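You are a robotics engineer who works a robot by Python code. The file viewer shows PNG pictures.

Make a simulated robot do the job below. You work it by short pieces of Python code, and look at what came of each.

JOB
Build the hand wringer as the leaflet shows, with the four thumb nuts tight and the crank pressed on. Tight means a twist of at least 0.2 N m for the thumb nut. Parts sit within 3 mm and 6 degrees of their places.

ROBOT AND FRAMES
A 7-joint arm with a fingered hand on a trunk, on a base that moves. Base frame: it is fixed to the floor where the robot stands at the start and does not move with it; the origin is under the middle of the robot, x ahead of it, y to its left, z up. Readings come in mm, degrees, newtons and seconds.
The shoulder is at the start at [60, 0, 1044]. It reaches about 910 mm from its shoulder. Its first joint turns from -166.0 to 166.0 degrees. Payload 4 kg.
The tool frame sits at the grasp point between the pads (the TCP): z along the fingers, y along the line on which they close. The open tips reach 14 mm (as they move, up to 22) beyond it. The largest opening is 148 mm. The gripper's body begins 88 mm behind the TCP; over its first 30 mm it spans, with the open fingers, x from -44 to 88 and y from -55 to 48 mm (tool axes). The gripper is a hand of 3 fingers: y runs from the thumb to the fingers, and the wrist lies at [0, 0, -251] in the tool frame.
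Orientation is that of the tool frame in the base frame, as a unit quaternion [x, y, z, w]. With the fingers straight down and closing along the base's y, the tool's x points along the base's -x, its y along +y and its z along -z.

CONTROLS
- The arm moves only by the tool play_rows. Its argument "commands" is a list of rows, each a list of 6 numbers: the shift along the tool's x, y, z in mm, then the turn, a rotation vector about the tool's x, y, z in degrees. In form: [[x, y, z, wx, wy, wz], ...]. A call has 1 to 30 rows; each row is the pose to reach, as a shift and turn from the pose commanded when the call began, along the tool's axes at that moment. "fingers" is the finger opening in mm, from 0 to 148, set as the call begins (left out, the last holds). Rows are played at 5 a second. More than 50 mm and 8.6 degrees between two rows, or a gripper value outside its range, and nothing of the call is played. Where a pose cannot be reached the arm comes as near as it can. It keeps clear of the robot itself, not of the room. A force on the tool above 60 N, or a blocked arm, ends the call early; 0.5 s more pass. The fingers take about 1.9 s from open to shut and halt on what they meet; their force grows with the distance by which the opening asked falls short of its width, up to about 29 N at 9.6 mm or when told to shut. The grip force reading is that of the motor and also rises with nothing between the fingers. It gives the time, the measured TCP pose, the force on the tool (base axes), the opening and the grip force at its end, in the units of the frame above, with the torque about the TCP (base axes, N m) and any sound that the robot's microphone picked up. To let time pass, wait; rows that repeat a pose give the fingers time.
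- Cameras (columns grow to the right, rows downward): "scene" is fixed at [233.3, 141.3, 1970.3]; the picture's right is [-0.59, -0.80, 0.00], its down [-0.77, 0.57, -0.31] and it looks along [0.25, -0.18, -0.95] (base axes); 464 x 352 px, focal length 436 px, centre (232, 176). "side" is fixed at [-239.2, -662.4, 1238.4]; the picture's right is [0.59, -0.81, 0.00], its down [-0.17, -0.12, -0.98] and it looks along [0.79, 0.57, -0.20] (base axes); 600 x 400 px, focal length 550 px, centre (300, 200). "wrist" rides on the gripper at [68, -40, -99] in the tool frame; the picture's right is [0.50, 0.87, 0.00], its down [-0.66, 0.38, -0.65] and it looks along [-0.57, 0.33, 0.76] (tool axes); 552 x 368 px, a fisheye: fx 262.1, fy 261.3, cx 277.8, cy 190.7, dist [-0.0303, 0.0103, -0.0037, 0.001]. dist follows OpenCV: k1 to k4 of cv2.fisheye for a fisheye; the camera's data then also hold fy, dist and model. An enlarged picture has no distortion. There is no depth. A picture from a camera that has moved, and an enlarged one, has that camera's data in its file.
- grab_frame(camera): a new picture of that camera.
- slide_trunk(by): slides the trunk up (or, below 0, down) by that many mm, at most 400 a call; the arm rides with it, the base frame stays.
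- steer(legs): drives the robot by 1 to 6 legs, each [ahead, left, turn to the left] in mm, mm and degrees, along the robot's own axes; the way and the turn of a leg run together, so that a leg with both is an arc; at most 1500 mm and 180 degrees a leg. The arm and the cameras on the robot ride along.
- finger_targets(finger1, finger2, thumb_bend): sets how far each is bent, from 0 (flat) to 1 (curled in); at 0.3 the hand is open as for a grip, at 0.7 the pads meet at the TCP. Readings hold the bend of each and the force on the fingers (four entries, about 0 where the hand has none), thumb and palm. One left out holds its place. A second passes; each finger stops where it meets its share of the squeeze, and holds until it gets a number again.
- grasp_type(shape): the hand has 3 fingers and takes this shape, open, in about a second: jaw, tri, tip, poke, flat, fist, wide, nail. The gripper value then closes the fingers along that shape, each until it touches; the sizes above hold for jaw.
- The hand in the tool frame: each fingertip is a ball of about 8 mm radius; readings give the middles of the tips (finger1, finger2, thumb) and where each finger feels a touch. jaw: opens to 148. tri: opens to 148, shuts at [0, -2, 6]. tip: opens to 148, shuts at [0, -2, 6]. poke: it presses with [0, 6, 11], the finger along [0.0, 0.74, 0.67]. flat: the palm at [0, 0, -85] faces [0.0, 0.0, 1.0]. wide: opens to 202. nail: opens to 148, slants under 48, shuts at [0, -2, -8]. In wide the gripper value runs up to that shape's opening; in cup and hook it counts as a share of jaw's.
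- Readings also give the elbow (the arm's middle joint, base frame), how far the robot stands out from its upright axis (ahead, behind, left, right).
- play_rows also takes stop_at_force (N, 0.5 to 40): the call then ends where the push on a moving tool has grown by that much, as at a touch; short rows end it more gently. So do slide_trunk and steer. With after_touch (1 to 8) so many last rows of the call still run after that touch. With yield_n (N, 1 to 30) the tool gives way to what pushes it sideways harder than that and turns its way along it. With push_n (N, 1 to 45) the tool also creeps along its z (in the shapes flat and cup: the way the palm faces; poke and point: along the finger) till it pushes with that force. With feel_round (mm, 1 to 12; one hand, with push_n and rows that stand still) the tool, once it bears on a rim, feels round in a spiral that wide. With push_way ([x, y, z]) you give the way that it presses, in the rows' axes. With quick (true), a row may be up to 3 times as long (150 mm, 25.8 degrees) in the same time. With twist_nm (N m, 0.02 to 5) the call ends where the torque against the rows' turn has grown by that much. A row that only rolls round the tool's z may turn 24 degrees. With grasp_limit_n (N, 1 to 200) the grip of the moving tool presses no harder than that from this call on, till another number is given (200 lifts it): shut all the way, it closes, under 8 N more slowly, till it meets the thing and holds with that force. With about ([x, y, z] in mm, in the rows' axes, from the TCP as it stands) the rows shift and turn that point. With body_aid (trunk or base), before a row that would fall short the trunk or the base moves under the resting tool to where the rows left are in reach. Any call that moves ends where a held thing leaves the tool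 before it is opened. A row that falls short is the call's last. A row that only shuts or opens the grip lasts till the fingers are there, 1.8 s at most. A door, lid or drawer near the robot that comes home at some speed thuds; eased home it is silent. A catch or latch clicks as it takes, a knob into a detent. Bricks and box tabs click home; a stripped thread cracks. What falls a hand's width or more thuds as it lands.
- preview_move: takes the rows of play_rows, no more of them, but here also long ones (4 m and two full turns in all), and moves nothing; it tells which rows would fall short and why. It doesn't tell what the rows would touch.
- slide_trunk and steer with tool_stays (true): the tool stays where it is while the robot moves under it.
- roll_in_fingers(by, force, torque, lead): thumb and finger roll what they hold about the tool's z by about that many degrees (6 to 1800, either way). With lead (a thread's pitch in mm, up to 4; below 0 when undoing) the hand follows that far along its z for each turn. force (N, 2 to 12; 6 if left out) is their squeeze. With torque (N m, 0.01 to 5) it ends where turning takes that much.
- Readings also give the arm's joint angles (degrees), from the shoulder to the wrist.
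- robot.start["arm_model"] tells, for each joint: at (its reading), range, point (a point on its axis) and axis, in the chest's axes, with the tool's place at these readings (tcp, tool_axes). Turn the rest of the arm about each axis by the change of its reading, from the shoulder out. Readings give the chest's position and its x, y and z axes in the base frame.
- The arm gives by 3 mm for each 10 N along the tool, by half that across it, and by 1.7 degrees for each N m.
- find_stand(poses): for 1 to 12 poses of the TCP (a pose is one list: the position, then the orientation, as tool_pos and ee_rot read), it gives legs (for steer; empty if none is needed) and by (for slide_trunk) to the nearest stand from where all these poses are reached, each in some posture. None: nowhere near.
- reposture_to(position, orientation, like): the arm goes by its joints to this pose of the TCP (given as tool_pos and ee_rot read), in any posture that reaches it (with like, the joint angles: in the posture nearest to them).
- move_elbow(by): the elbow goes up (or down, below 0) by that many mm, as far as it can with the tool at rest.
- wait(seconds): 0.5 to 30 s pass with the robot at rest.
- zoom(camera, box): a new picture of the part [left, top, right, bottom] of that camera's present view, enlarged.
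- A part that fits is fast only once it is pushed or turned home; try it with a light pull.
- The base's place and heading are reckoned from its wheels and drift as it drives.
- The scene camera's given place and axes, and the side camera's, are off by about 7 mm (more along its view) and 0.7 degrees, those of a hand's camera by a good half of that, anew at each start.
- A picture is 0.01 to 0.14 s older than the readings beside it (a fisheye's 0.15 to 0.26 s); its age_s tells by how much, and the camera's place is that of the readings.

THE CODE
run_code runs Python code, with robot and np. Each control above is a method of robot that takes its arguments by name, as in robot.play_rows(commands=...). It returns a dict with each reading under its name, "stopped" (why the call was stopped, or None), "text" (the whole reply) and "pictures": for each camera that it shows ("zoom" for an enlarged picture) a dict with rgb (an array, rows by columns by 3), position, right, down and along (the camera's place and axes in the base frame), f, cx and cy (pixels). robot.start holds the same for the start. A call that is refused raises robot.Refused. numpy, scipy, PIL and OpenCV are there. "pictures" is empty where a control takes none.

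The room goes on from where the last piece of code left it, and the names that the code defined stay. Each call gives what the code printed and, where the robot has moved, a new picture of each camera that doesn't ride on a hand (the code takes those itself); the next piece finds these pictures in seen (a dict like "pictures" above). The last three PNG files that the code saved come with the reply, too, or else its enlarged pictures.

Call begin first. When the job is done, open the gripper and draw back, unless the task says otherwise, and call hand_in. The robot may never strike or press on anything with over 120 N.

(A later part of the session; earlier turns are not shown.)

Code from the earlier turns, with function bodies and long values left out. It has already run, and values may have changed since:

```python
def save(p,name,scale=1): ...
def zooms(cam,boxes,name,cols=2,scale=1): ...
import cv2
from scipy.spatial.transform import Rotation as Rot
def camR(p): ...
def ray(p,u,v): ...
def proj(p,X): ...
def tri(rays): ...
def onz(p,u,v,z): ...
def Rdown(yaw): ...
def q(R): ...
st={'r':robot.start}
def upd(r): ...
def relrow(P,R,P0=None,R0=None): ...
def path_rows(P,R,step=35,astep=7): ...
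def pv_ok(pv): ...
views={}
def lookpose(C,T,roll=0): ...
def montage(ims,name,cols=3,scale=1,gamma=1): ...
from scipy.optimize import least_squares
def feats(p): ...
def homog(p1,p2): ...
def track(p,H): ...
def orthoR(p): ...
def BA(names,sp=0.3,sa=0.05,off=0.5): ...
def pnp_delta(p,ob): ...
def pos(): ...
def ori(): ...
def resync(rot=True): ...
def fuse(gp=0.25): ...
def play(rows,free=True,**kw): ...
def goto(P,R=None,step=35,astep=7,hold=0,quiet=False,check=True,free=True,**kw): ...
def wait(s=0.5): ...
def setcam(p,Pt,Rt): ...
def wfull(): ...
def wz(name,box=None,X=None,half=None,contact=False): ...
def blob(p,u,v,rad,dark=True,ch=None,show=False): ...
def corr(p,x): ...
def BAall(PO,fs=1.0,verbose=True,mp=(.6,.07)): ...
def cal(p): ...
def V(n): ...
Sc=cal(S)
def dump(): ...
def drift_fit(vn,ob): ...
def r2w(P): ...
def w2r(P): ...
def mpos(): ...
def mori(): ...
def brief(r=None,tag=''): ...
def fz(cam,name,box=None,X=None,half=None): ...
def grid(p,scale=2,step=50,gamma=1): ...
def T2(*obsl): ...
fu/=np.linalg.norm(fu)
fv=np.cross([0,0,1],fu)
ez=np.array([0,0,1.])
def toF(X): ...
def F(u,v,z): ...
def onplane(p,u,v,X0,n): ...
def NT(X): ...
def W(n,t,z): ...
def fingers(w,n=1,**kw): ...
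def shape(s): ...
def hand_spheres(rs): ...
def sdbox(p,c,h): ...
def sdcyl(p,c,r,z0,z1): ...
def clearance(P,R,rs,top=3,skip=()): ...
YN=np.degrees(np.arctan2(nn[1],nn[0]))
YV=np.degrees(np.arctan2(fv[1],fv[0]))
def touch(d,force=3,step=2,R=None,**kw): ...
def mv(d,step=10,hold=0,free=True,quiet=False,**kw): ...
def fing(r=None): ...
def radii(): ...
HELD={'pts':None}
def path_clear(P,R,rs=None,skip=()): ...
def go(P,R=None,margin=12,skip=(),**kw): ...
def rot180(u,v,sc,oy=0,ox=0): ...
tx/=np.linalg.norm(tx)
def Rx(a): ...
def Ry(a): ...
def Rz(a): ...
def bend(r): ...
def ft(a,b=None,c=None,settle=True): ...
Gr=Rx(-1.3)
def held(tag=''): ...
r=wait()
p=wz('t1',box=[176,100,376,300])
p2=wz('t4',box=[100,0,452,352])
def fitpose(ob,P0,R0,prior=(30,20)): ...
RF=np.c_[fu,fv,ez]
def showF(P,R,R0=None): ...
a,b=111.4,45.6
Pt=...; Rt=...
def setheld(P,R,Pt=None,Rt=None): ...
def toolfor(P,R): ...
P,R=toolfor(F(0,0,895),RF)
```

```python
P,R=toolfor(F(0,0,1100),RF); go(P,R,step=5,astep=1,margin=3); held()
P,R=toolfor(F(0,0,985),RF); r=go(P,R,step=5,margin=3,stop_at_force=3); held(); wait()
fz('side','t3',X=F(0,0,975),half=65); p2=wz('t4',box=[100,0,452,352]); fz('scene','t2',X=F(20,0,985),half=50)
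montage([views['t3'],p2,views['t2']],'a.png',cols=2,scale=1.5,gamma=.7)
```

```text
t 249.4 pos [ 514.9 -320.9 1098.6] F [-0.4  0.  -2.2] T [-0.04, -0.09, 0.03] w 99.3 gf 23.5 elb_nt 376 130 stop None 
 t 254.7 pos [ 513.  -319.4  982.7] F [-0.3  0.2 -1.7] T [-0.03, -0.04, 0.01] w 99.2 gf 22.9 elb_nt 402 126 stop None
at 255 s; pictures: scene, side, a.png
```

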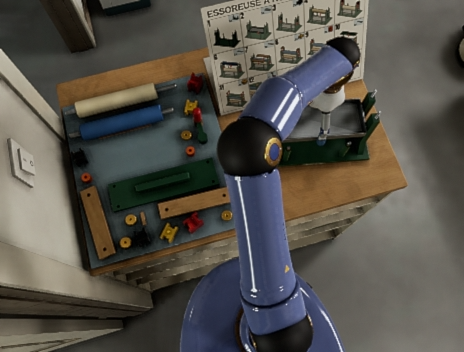

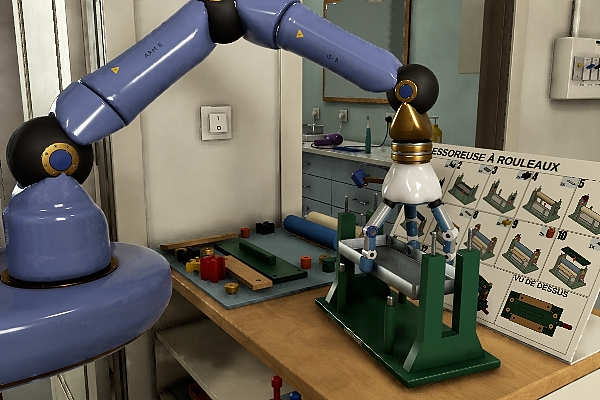

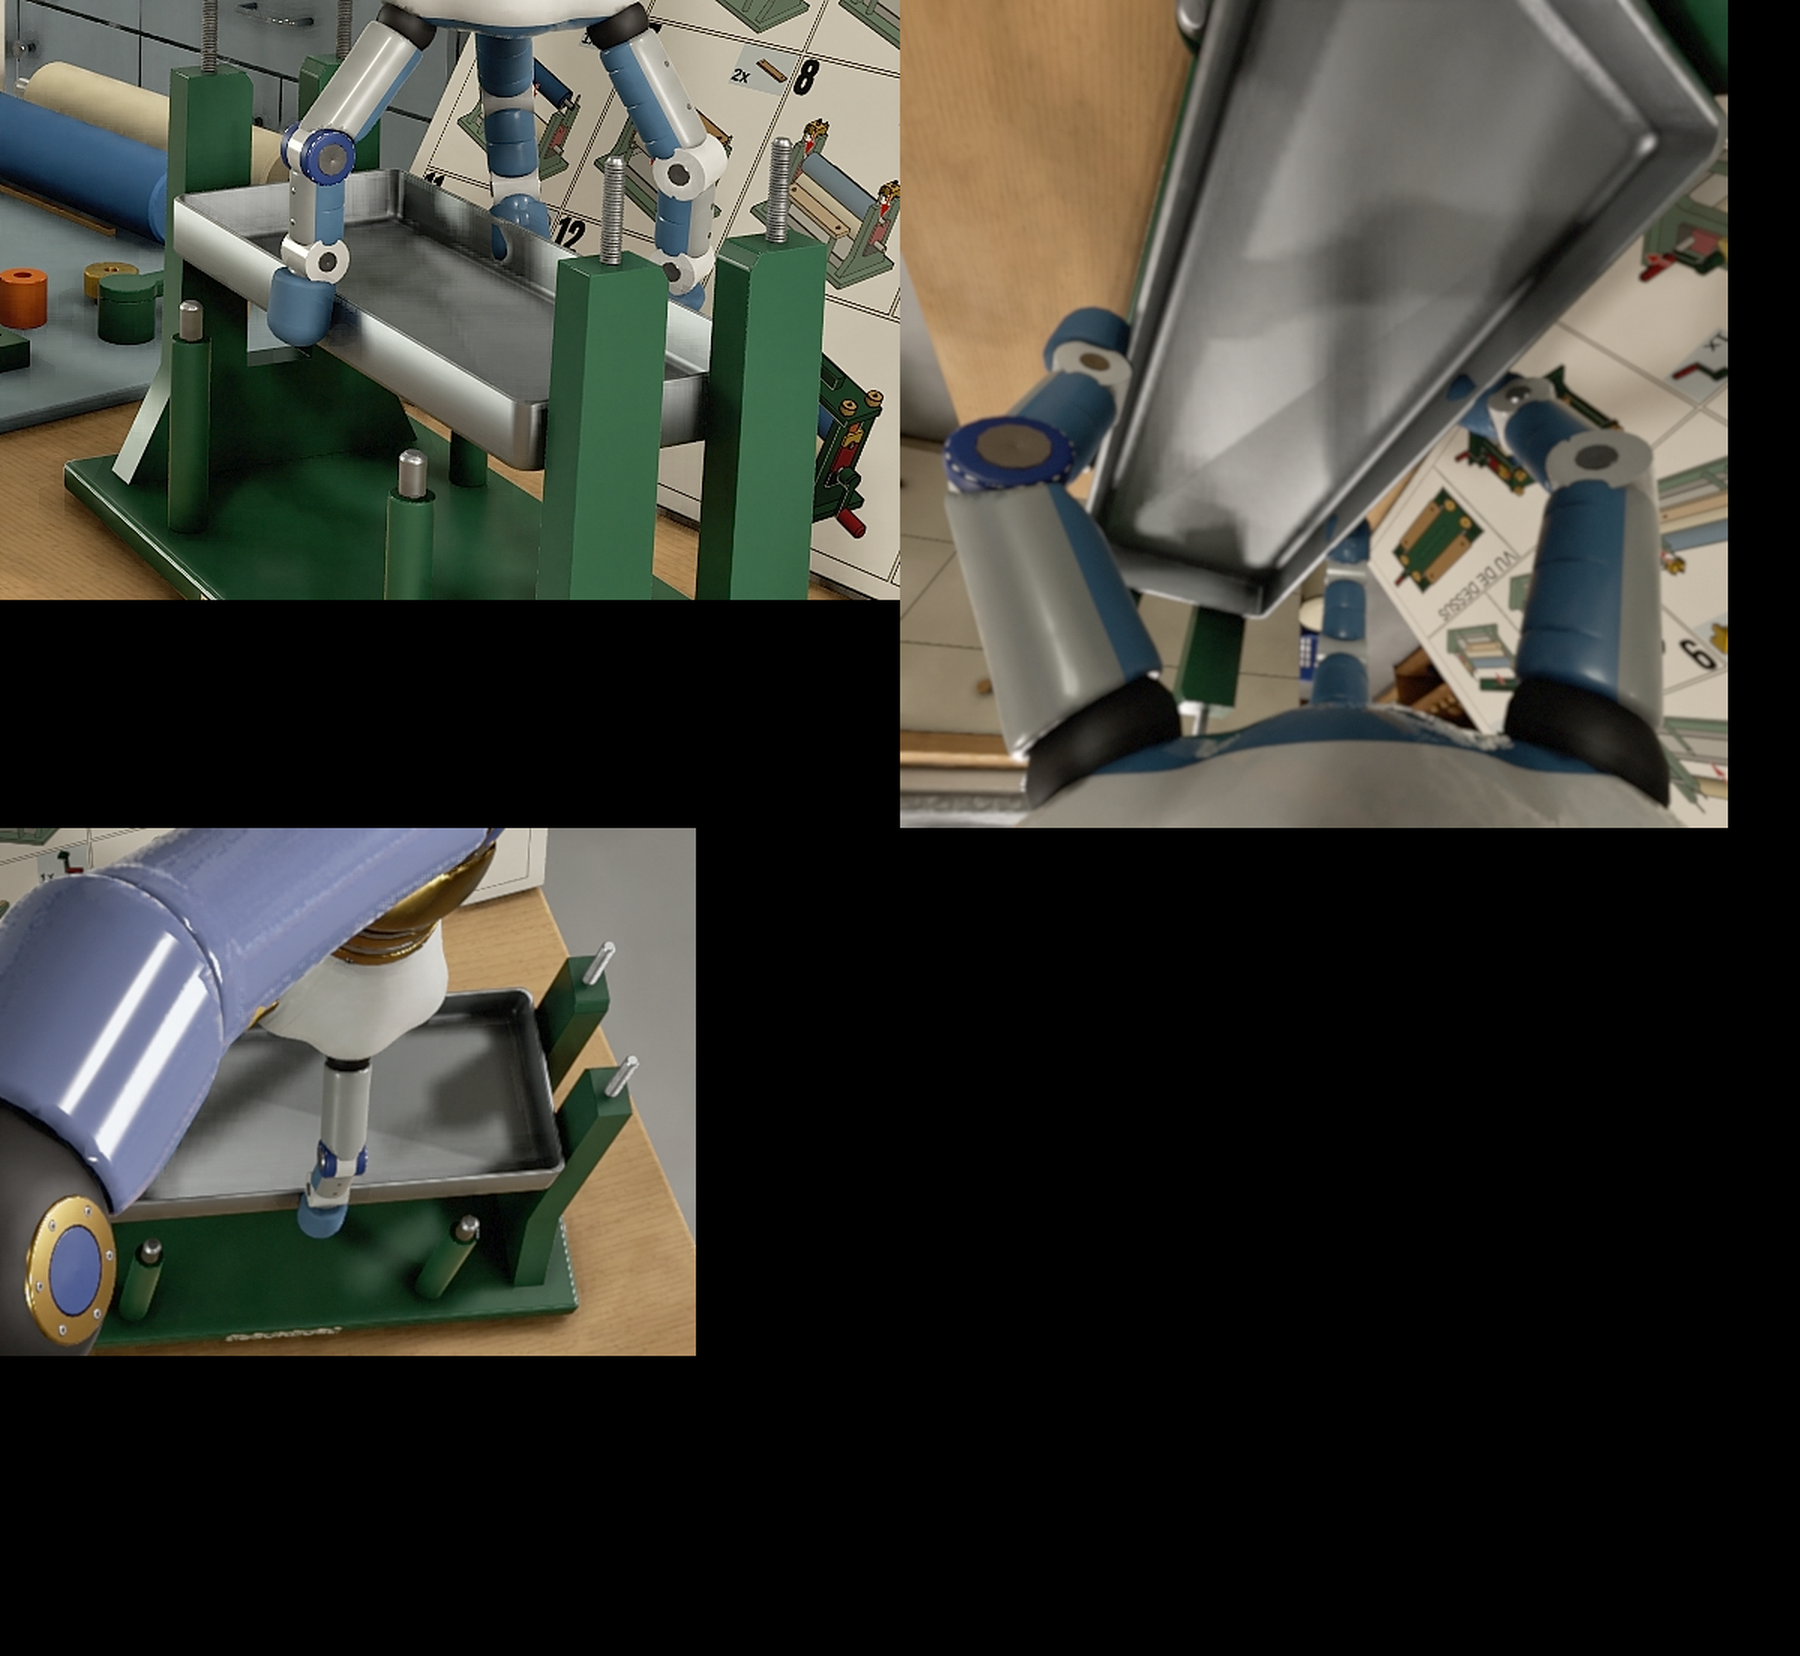

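```python
Pt,Rt=fitpose([((-a,-b,0),'t3',180,199,1.5),((-a,b,0),'t3',393,171,1.5),((a,-b,0),'t3',523,403,1.5),((a,b,0),'t2',527,992-828,1.5),((a,-b,0),'t2',560,1168-828,1.5)],F(0,0,985),RF)
showF(Pt,Rt)
P,R=toolfor(F(0,0,900),RF); r=go(P,R,step=4,margin=0,stop_at_force=3); held()
if not r['stopped']:
    r=touch([0,0,-9],force=3,step=0.7); fing(r)
wait()
fz('side','t3',X=F(0,0,895),half=65); fz('scene','t2',X=F(10,0,895),half=50)
montage([views['t3'],views['t2']],'a.png',cols=1,scale=2,gamma=.7)
```

```text
fit residuals [1.1 1.  0.1 0.4 0.3]
  in frame [  0.5  -0.5 985.6] turn about u,v,z [0.49, 0.02, 0.38]
 t 260.0 pos [ 514.6 -321.5  897.5] F [-0.6  0.1 -2.2] T [0.0, -0.03, 0.0] w 99.2 gf 22.5 elb_nt 429 116 stop None 
 t 262.5 pos [ 513.9 -320.6  893.7] F [-0.7  0.  -1. ] T [0.0, 0.03, 0.0] w 98.9 gf 23.4 elb_nt 432 114 stop stopped in row 10: the force on the tool changed by as much as was asked; the commanded pose now lies on the row's line, as far along as the tool got {'stopped in row 10': "the force on the tool changed by as much as was asked; the commanded pose now lies on the row's line, as far along as the tool got"}
   w 98.9 gf 23.4 ff [11.1, 11.6, 0.1, 0.0, 23.0, 0.0] tips [[37.2, 31.4, 6.7], [-35.4, 31.2, 7.5], [0.1, -76.1, 5.1]] touch [[37.2, 27.0, 6.7], [-35.8, 25.6, 8.3], [0.3, -69.0, -6.2]] F [-0.7, 0.0, -1.0]
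at 263 s; pictures: scene, side, a.png
```

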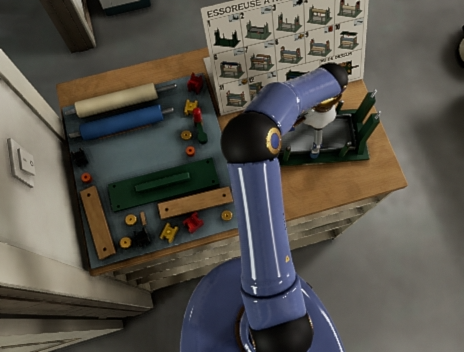

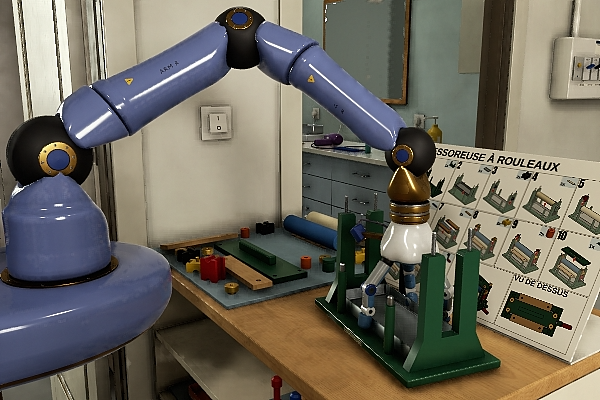

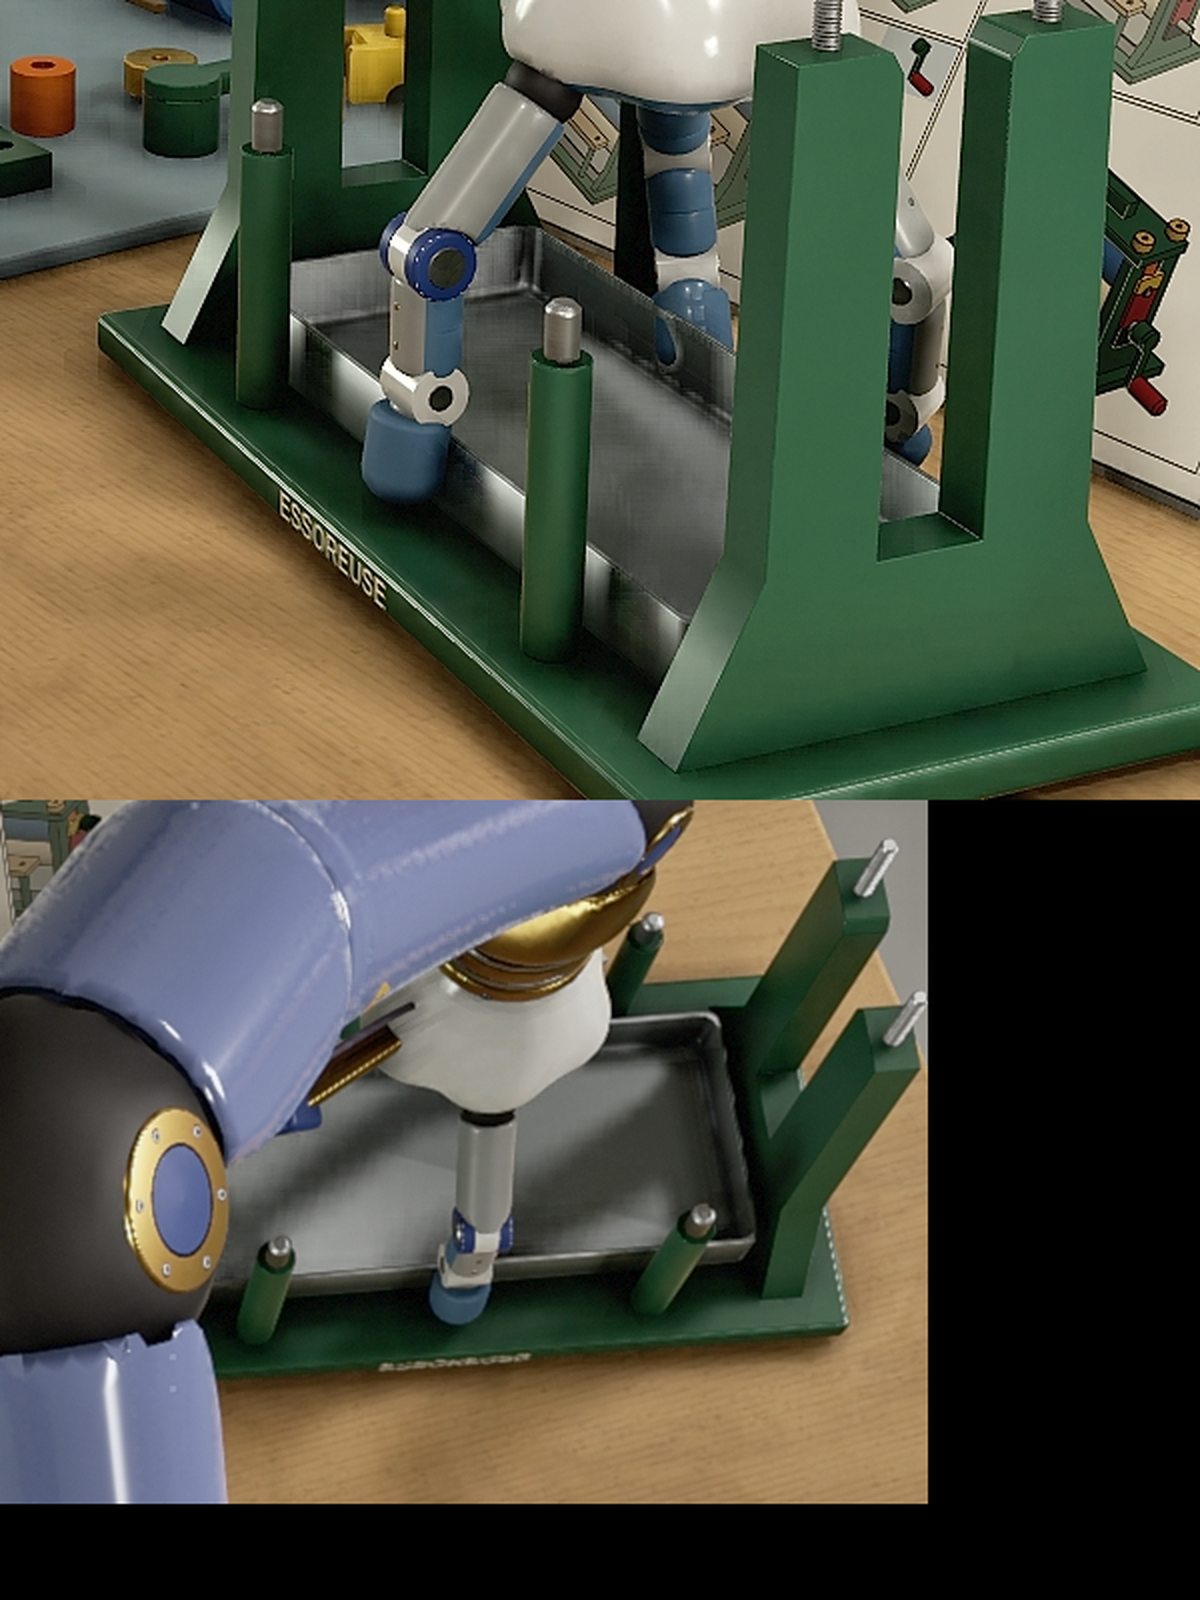

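```python
print(toF(onz(V('t2'),714/2,216/2,894.5)),toF(onz(V('t2'),750/2,440/2,894.5)))
def thumb(r_):
    r=upd(robot.finger_targets(thumb_bend=bend(r_))); return wait(.5)
y0=np.mean([t_[1] for t_ in st['r']['fingertips'][:2]])
for rt in (76,80,84,88,92):
    r=thumb(rt); y1=np.mean([t_[1] for t_ in r['fingertips'][:2]]); fing(r)
    d=y0-y1; y0=y1
    if abs(d)>0.7: mv(fv*d,step=2,free=False)
    if r['finger forces'][4]<0.5: break
```

```text
[112.3  47.8 894.5] [110.8 -44.9 894.5]
   w 104.8 gf 7.4 ff [6.0, 5.8, 0.0, 0.0, 2.7, 0.0] tips [[35.8, 25.0, 7.7], [-35.3, 24.3, 8.0], [0.1, -88.3, 3.8]] touch [[36.5, 19.9, 6.3], [-34.5, 18.8, 7.4], [0.2, -75.8, -5.5]] F [8.46, -5.17, -0.3]
 t 265.4 pos [ 520.7 -324.4  893.7] F [ 2.2 -1.2 -1.3] T [-0.02, 0.01, -0.06] w 104.3 gf 7.0 elb_nt 431 113 stop None 
   w 101.9 gf 13.1 ff [6.3, 6.7, 0.1, 0.0, 11.9, 0.0] tips [[34.6, 23.6, 9.0], [-32.7, 21.6, 8.0], [-0.2, -88.9, 4.0]] touch [[33.9, 16.7, 8.5], [-31.9, 15.6, 7.5], [-0.5, -78.2, -3.4]] F [1.16, -1.31, 2.01]
 t 267.7 pos [ 522.7 -324.4  894.3] F [-0.4 -0.8  0.8] T [0.03, -0.06, -0.05] w 102.1 gf 8.7 elb_nt 432 113 stop None 
   w 102.3 gf 7.2 ff [4.6, 4.9, 0.0, 0.0, 4.7, 0.0] tips [[30.2, 19.1, 8.8], [-29.9, 18.4, 8.6], [-0.3, -95.5, 0.7]] touch [[30.3, 12.8, 9.5], [-30.1, 11.6, 7.9], [0.2, -82.8, -4.4]] F [4.25, -2.93, 2.86]
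 t 269.8 pos [ 524.7 -326.6  894. ] F [ 0.9 -1.2  1.1] T [0.0, 0.02, 0.0] w 102.3 gf 6.9 elb_nt 433 110 stop None 
   w 102.1 gf 4.5 ff [5.0, 4.9, 0.0, 0.0, 0.5, 0.0] tips [[27.2, 12.9, 8.8], [-26.3, 12.2, 8.6], [-0.4, -99.6, -3.5]] touch [[27.2, 7.4, 8.6], [-26.6, 6.7, 9.2], [0.1, -89.3, -6.6]] F [7.87, -5.64, 1.21]
 t 272.3 pos [ 531.8 -329.9  895. ] F [ 4.3 -3.3  1.4] T [-0.04, 0.02, 0.0] w 99.3 gf 5.7 elb_nt 434 109 stop None 
   w 98.4 gf 8.4 ff [4.8, 5.4, 0.1, 0.1, 6.5, 0.0] tips [[23.9, 10.4, 8.9], [-23.7, 9.2, 8.9], [0.7, -100.1, -4.3]] touch [[24.2, 3.3, 9.5], [-24.5, 3.1, 9.4], [-0.1, -92.2, -4.7]] F [3.35, -2.07, 1.93]
 t 274.4 pos [ 531.9 -331.6  894.1] F [-0.8  0.   1.3] T [0.09, 0.1, -0.06] w 98.2 gf 7.3 elb_nt 436 109 stop None
at 274 s; pictures: scene, side
```

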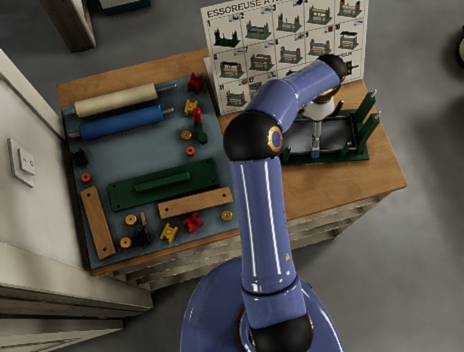

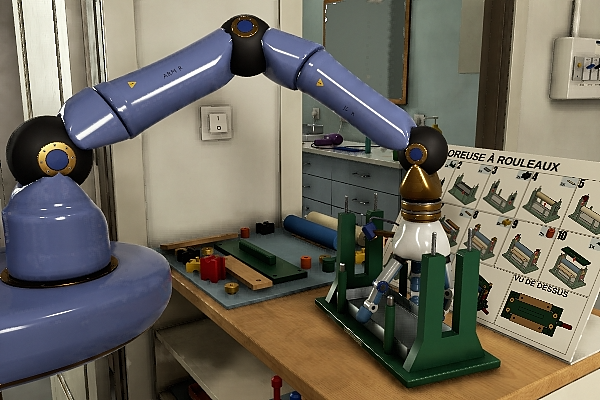

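```python
r=ft(bend(38),bend(38),0.05); fing(r)
if max(r['finger forces'])<0.6:
    r=go(pos()+[0,0,25],step=4,margin=2,stop_at_force=3); fing(r); wait()
fz('side','t3',X=F(0,0,895),half=65); fz('scene','t2',X=F(10,0,895),half=50); fz('side','tmp3',X=[423,-420,1035],half=33)
montage([views['t3'],views['t2']],'a.png',cols=1,scale=2,gamma=.7)
def framecheck():
    out=[]
    for n,X in(('dRtop',[423,-420,1035]),('dLtop',[563,-210,1035])):
        p=fz('side','tmp3',X=X,half=33); g0=cv2.cvtColor(views[n]['rgb'],cv2.COLOR_RGB2GRAY); g1=cv2.cvtColor(p['rgb'],cv2.COLOR_RGB2GRAY)
        for (x0,y0,x1,y1) in ({'dRtop':[(100,240,270,390),(310,220,470,390)],'dLtop':[(130,250,255,390),(300,240,420,390)]}[n]):
            t=cv2.Sobel(g0[y0:y1,x0:x1].astype(np.float32),cv2.CV_32F,1,0); c=cv2.matchTemplate(cv2.Sobel(g1[y0:y1,max(0,x0-60):x1+60].astype(np.float32),cv2.CV_32F,1,0),t,cv2.TM_CCOEFF_NORMED)
            out.append((int(c.argmax())-min(60,x0),round(float(c.max()),2)))
    print('frame shift px (0.23 mm each):',out)
framecheck()
```

```text
w 122.8 gf 0.1 ff [0.0, 0.0, 0.0, 0.0, 0.1, 0.0] tips [[35.1, 19.5, 6.3], [-35.2, 19.5, 5.8], [0.1, -112.6, -13.9]] touch None F [0.12, -0.05, 0.17]
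 t 278.0 pos [ 533.6 -331.5  919.5] F [-1.1 -0.1 -0.2] T [0.04, 0.01, 0.01] w 122.8 gf 0.1 elb_nt 428 114 stop None 
   w 122.8 gf 0.1 ff [0.0, 0.1, 0.0, 0.0, 0.1, 0.0] tips [[35.1, 19.5, 6.3], [-35.2, 19.5, 5.8], [0.1, -112.6, -13.9]] touch None F [-1.1, -0.1, -0.2]
frame shift px (0.23 mm each): [(0, 0.69), (0, 0.77), (0, 0.91), (0, 0.62)]
at 278 s; pictures: scene, side, a.png
```

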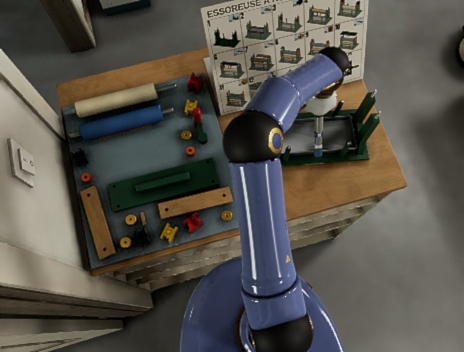

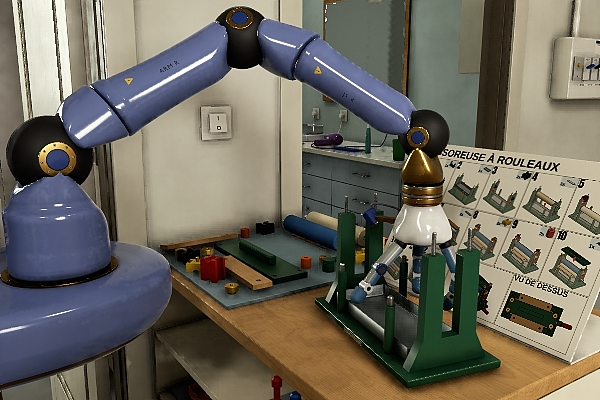

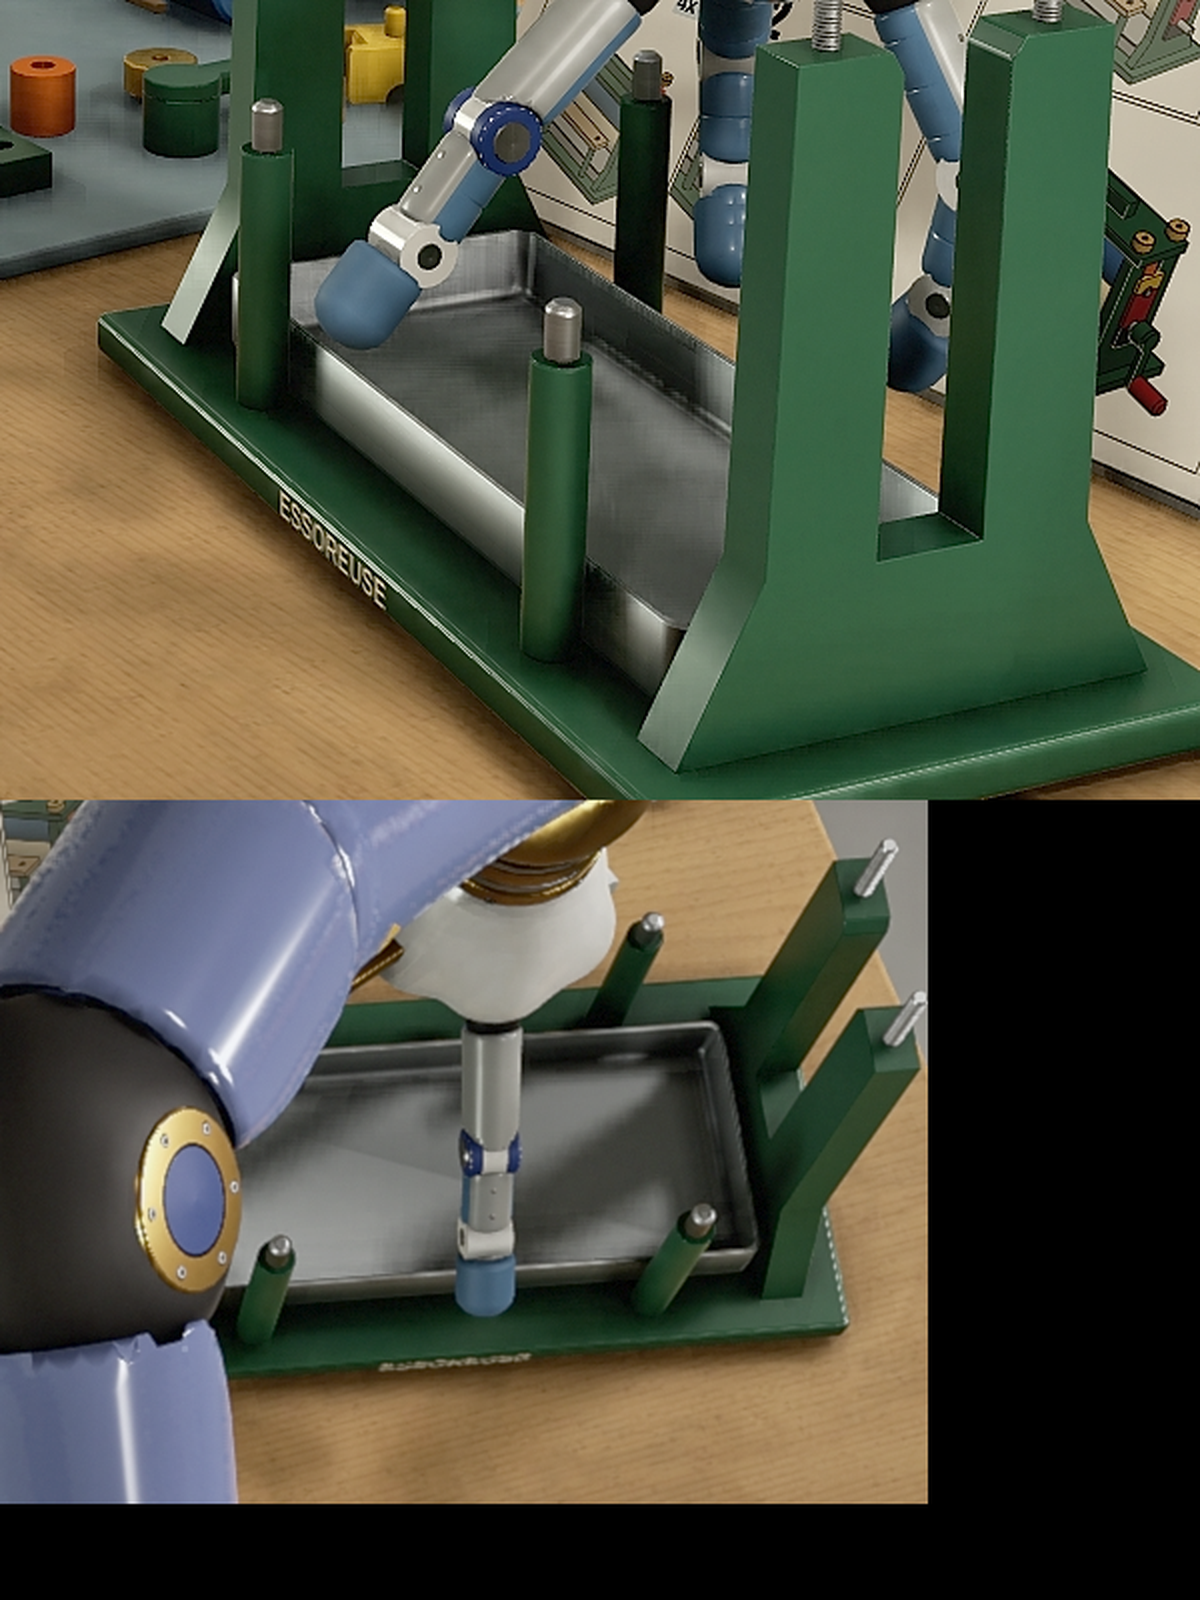

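```python
go(pos()+[0,0,200],step=20,margin=3)
shape('jaw'); fingers(40)
go(W(430,250,1100),Rdown(YV+20))
fz('scene','t1',X=F(95,0,895),half=36); fz('scene','t2',X=F(-95,0,895),half=36)
def overlay(n,polys,scale=2,gamma=.7,col=(255,0,255),img=None):
    p=V(n); im=grid(p,scale,gamma=gamma) if img is None else img
    for pl in polys:
        uv=proj(p,np.array(pl))*scale-0.5
        if len(uv)==1: cv2.drawMarker(im,tuple(np.round(uv[0]).astype(int)),col,cv2.MARKER_CROSS,9,1)
        else: cv2.polylines(im,[np.round(uv*16).astype(np.int32)],False,col,1,cv2.LINE_AA,4)
    return im
def rect(P,R,hx,hy,z=0): return [P+R@np.array([sx*hx,sy*hy,z]) for sx,sy in((-1,-1),(1,-1),(1,1),(-1,1),(-1,-1))]
pl=[rect(F(0,0,894.5),RF,113,47.2)]
montage([overlay('t2',pl),overlay('t1',pl)],'a.png',cols=2)
```

```text
t 281.1 pos [ 531.3 -332.4 1119.2] F [-0.2  0.7 -0.2] T [0.01, 0.0, -0.01] w 122.8 gf 0.1 elb_nt 381 115 stop None 
 t 287.4 pos [ 488.6   83.5 1101.8] F [-1.   0.   0.7] T [0.01, -0.01, 0.0] w 39.7 gf 0.1 elb_nt 164 113 stop None
at 287 s; pictures: scene, side, a.png
```

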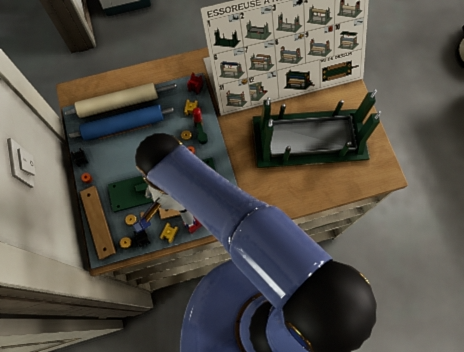

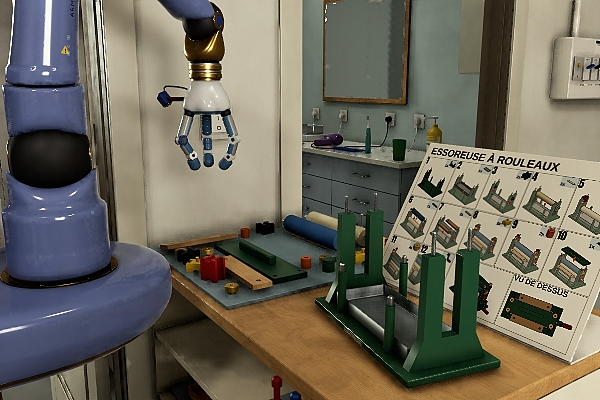

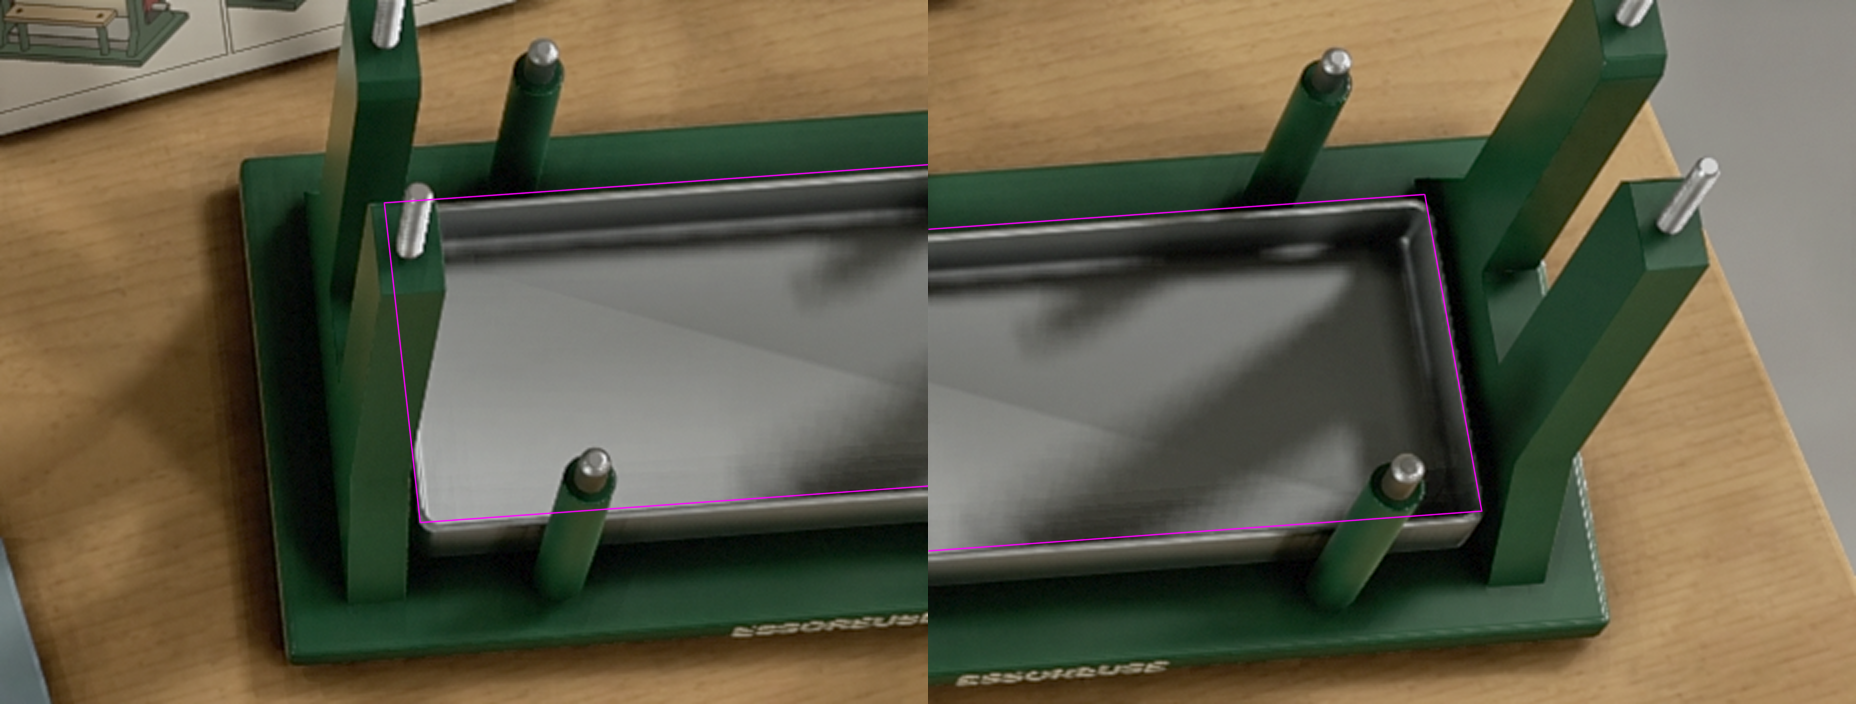

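```python
def tray_v(us=(95,)):
    p=cal(fz('scene','t1',X=F(95,0,895),half=36)); g=cv2.cvtColor(p['rgb'],cv2.COLOR_RGB2GRAY).astype(np.float32); out=[]
    vs=np.arange(40,54,.1); prof=0
    for u in np.arange(85,105,1.):
        uv=proj(p,[F(u,v,894.5) for v in vs])-.5; prof=prof+cv2.remap(g,uv[:,0].astype(np.float32)[None],uv[:,1].astype(np.float32)[None],cv2.INTER_CUBIC)[0]
    return vs[prof.argmax()]-47
print('offset',tray_v())
fingers(100)
go(F(0,-5,1100),Rdown(YV)); go(F(0,-5,915),step=20,margin=5)
r=go(F(0,-5,894),step=3,margin=3,stop_at_force=3); fing(r); print('offset',tray_v())
for k in range(14):
    r=mv(fv*1.0,step=1,hold=1,quiet=True,free=False); o=tray_v(); print(k,round(o,1),r['finger forces'],r.get('touch'))
    if o>-0.5 or max(r['finger forces'])>4: break
```

```text
offset -2.299999999999933
 t 291.4 pos [ 489.3 -305.6 1100.7] F [ 0.7 -0.3  0.7] T [-0.04, 0.02, -0.04] w 99.1 gf 0.0 elb_nt 365 137 stop None 
 t 293.9 pos [ 491.7 -307.6  914.8] F [-0.2  0.8 -0.1] T [-0.04, -0.02, 0.01] w 99.1 gf 0.1 elb_nt 419 123 stop None 
 t 296.1 pos [ 492.2 -305.6  893.6] F [ 0.5 -0.2  0.3] T [-0.02, -0.01, -0.02] w 99.8 gf 0.0 elb_nt 424 120 stop stopped in row 7: the force on the tool changed by as much as was asked; the commanded pose now lies on the row's line, as far along as the tool got {'stopped in row 7': "the force on the tool changed by as much as was asked; the commanded pose now lies on the row's line, as far along as the tool got"}
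   w 99.8 gf 0.0 ff [0.0, 0.8, 0.0, 0.1, 0.0, 0.0] tips [[50.1, 28.5, 6.2], [-49.5, 29.1, 6.3], [-0.7, -57.1, 5.4]] touch [None, [-53.2, 29.4, 15.3], None] F [0.5, -0.2, 0.3]
offset -2.299999999999933
0 -2.3 [0.0, 0.1, 0.1, 0.0, 0.0, 0.1] None
1 -2.3 [0.1, 0.1, 0.0, 0.0, 0.0, 0.0] None
2 -2.3 [0.0, 0.7, 0.0, 0.0, 0.4, 0.1] [None, [-51.5, 30.4, 15.0], [-0.8, -51.4, 5.9]]
3 -2.3 [0.0, 0.1, 0.0, 0.0, 0.4, 0.0] [None, None, [0.1, -51.1, 6.0]]
4 -2.1 [0.0, 0.0, 0.0, 0.0, 0.7, 0.0] [None, None, [0.6, -52.3, 5.6]]
5 -1.1 [0.0, 0.1, 0.0, 0.0, 0.9, 0.1] [None, None, [-0.3, -51.2, 5.7]]
6 1.0 [0.0, 1.6, 0.1, 0.0, 0.9, 0.1] [None, [-52.0, 30.5, 15.3], [0.3, -51.1, 5.3]]
at 300 s; pictures: scene, side, 478_zoom.png, 480_zoom.png, 482_zoom.png
```

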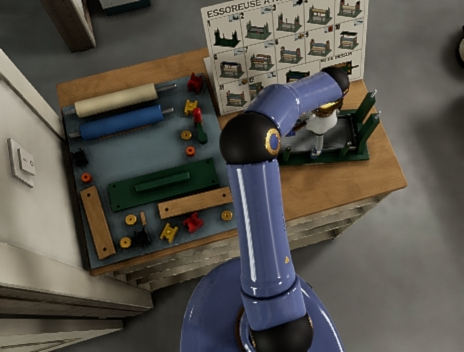

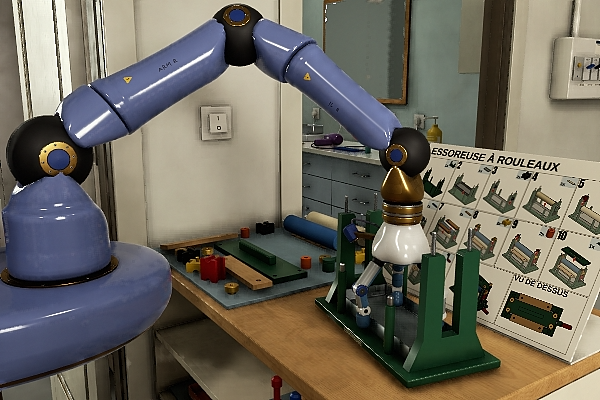

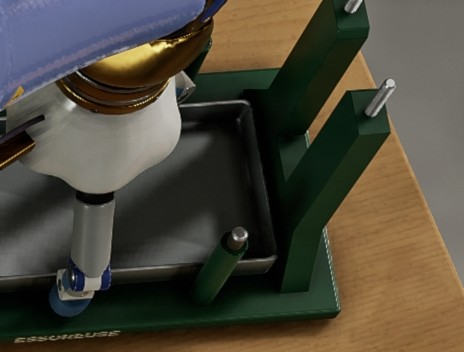

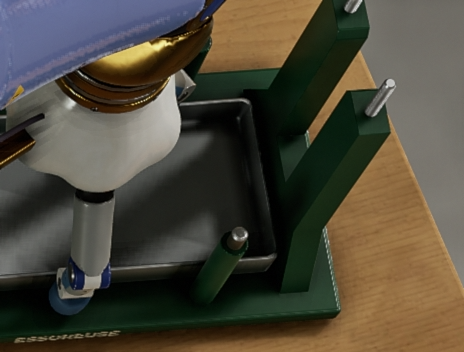

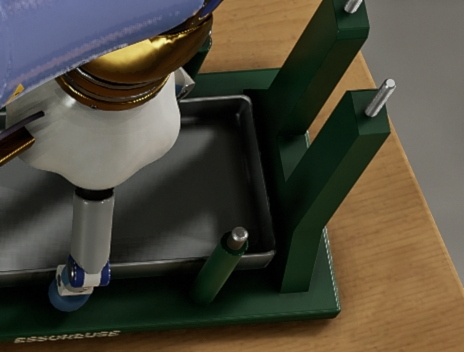

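```python
mv([0,0,2],quiet=True); mv(-fv*3+[0,0,3],step=2,quiet=True); go(pos()+[0,0,210],step=25,margin=3)
go(W(430,200,1100),Rdown(YV+30))
fz('scene','t1',X=F(95,0,895),half=36); fz('scene','t2',X=F(-95,0,895),half=36)
pl=[rect(F(0,0,894.5),RF,113,48)]
montage([overlay('t2',pl),overlay('t1',pl)],'a.png',cols=2,scale=.8)
Xb=onz(Sc,140,236,895); print(Xb,NT(Xb))
ims=[]
for i,(P,yaw) in enumerate([(W(415,385,965),40),(W(425,380,965),-10),(W(415,365,965),85)]):
    go(P,Rdown(yaw)); wait(); ims.append(wz('k%d'%i,X=Xb-[0,0,10],half=50))
montage(ims,'b.png',cols=3,gamma=.45,scale=1.1)
```

```text
t 303.8 pos [ 496.6 -310.  1108.3] F [ 0.5  0.5 -1. ] T [-0.01, -0.02, 0.01] w 99.9 gf 0.0 elb_nt 364 131 stop None 
 t 306.2 pos [ 473.6   36.7 1103.5] F [-1.3  0.1 -0.2] T [0.01, -0.02, 0.0] w 99.9 gf 0.0 elb_nt 154 92 stop None 
[535.7 203.8 895. ] [430.7 378.2 895. ]
 t 308.0 pos [523.1 213.  965.4] F [-0.4 -0.4  0.2] T [0.02, -0.01, 0.03] w 99.9 gf 0.0 elb_nt 204 287 stop None 
 t 310.5 pos [531.4 205.4 965.1] F [ 0.   0.5 -0.2] T [-0.03, 0.0, -0.01] w 99.9 gf 0.2 elb_nt 192 309 stop None 
 t 314.2 pos [516.3 197.1 965.1] F [0.8 0.9 0.3] T [0.02, 0.0, 0.01] w 99.9 gf 0.0 elb_nt 218 257 stop None
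at 315 s; pictures: scene, side, a.png, b.png
```

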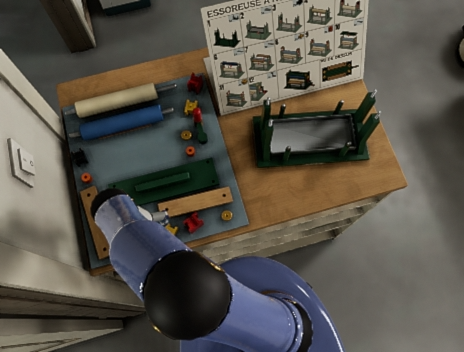

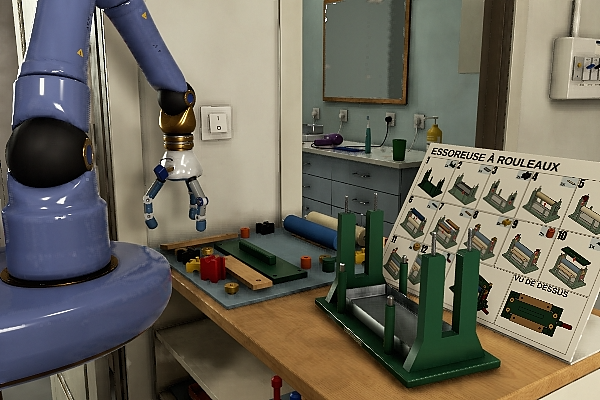

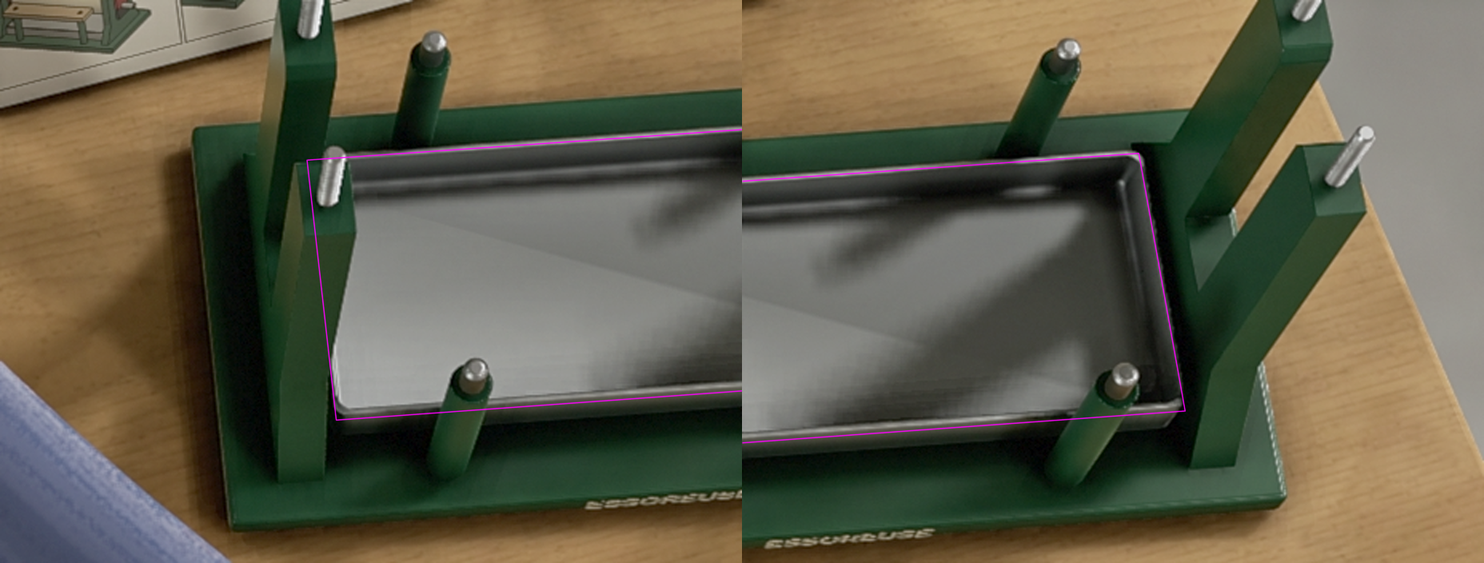

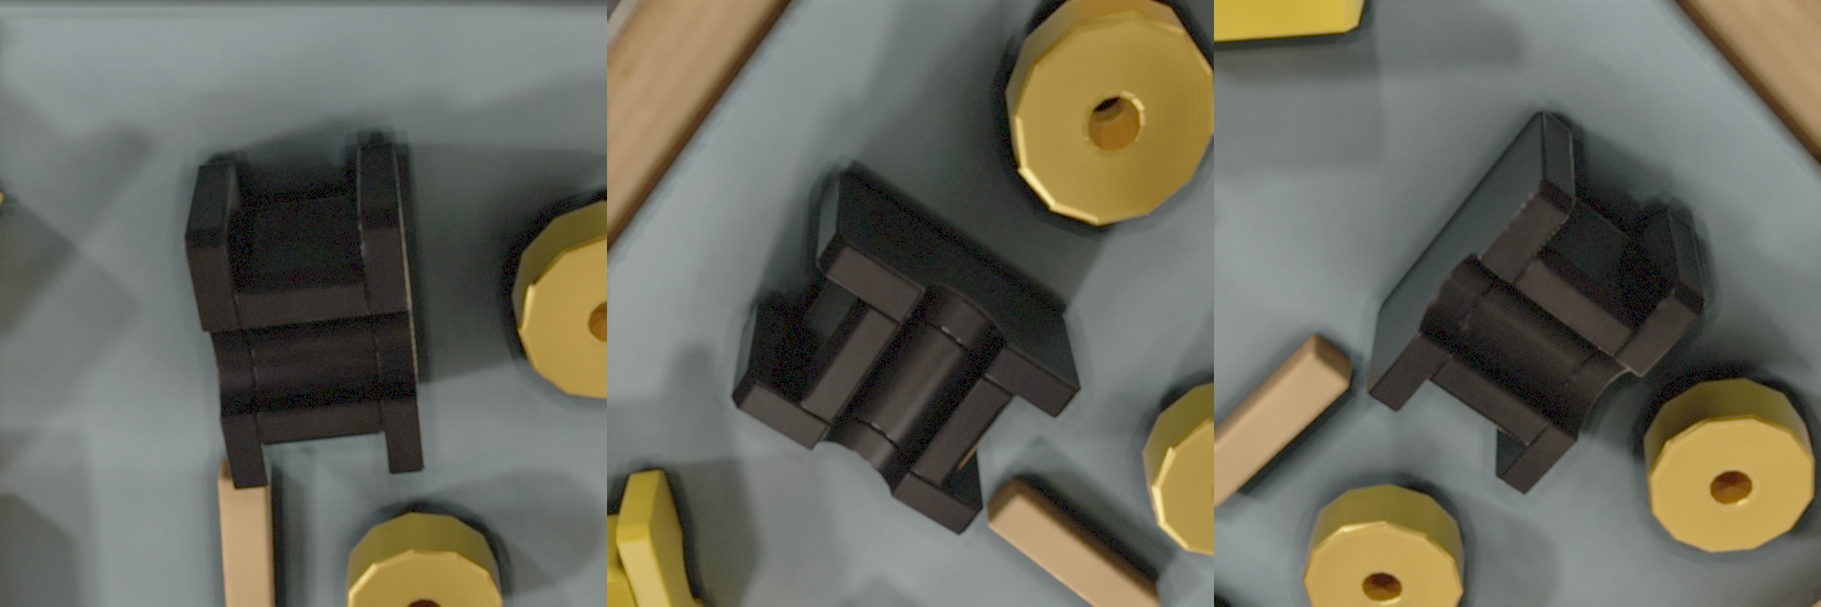

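```python
o1,o2=607.2,1214.4
kp={'farR_out':[('k0',236,487),('k1',961-o1,533),('k2',1369-o2,392)],'farR_in':[('k0',266,485),('k1',979-o1,512),('k2',1397-o2,411)],
'farL_in':[('k0',390,472),('k1',1058-o1,417),('k2',1499-o2,476)],'farL_out':[('k0',423,470),('k1',1079-o1,388),('k2',1524-o2,492)],
'nearR_out':[('k0',187,245),('k1',738-o1,408),('k2',1538-o2,192)],'nearL_out':[('k0',402,222),('k1',845-o1,245),('k2',1697-o2,313)],
'notchNR':[('k0',203,330),('k1',813-o1,448),('k2',1479-o2,259)],'notchFR':[('k0',222,416),('k1',893-o1,492),('k2',1420-o2,333)],
'coreFR':[('k0',262,444),('k1',946-o1,487),('k2',1430-o2,380)],'coreFL':[('k0',383,431),('k1',1013-o1,392),('k2',1530-o2,448)],
'nutC':[('k1',1114-o1,122),('k2',1731-o2,487)]}
K={}
for k,o in kp.items():
    K[k],e=T2(*[(n,u,v,1.1) for n,u,v in o]); print(k,NT(K[k]),e)
c=(K['farR_out']+K['farL_out']+K['nearR_out']+K['nearL_out'])/4
ax=K['farR_out']+K['farL_out']-K['nearR_out']-K['nearL_out']; ax[2]=0; ax/=np.linalg.norm(ax); bu=np.cross(ax,ez)
for k in K: print(k,np.array([(K[k]-c)@bu,(K[k]-c)@ax,K[k][2]]))
print(c,NT(c),np.degrees(np.arctan2(ax[1],ax[0]))-YN)
```

```text
farR_out [450.2 364.2 891.9] [0.8, 0.7, 0.2]
farR_in [449.5 368.7 892.5] [0.8, 0.6, 0.2]
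farL_in [447.6 386.8 891.8] [0.8, 0.7, 0.2]
farL_out [447.1 391.5 891.6] [0.6, 0.5, 0.2]
nearR_out [412.7 359.6 892.7] [0.9, 0.7, 0.2]
nearL_out [409.6 386.8 892.5] [1.2, 0.8, 0.4]
notchNR [424.9 361.  892. ] [0.7, 0.5, 0.2]
notchFR [438.2 362.9 892. ] [0.7, 0.5, 0.3]
coreFR [442.8 368.6 892.2] [0.7, 0.8, 0.1]
coreFL [440.  385.7 893.2] [0.7, 0.4, 0.3]
nutC [428.2 417.3 883.1] [0.0, 0.0]
farR_out [ 13.8  18.8 891.9]
farR_in [  9.2  18.6 892.5]
farL_in [ -9.   18.9 891.8]
farL_out [-13.8  19.1 891.6]
nearR_out [ 13.7 -19.  892.7]
nearL_out [-13.7 -18.8 892.5]
notchNR [ 13.8  -6.8 892. ]
notchFR [ 13.6   6.7 892. ]
coreFR [  8.5  12.  892.2]
coreFL [ -8.9  11.2 893.2]
nutC [-41.6   3.5 883.1]
[534.1 201.5 892.2] [429.9 375.5 892.2] 7.127665021630026
at 315 s; pictures: none, as the robot has not moved
```

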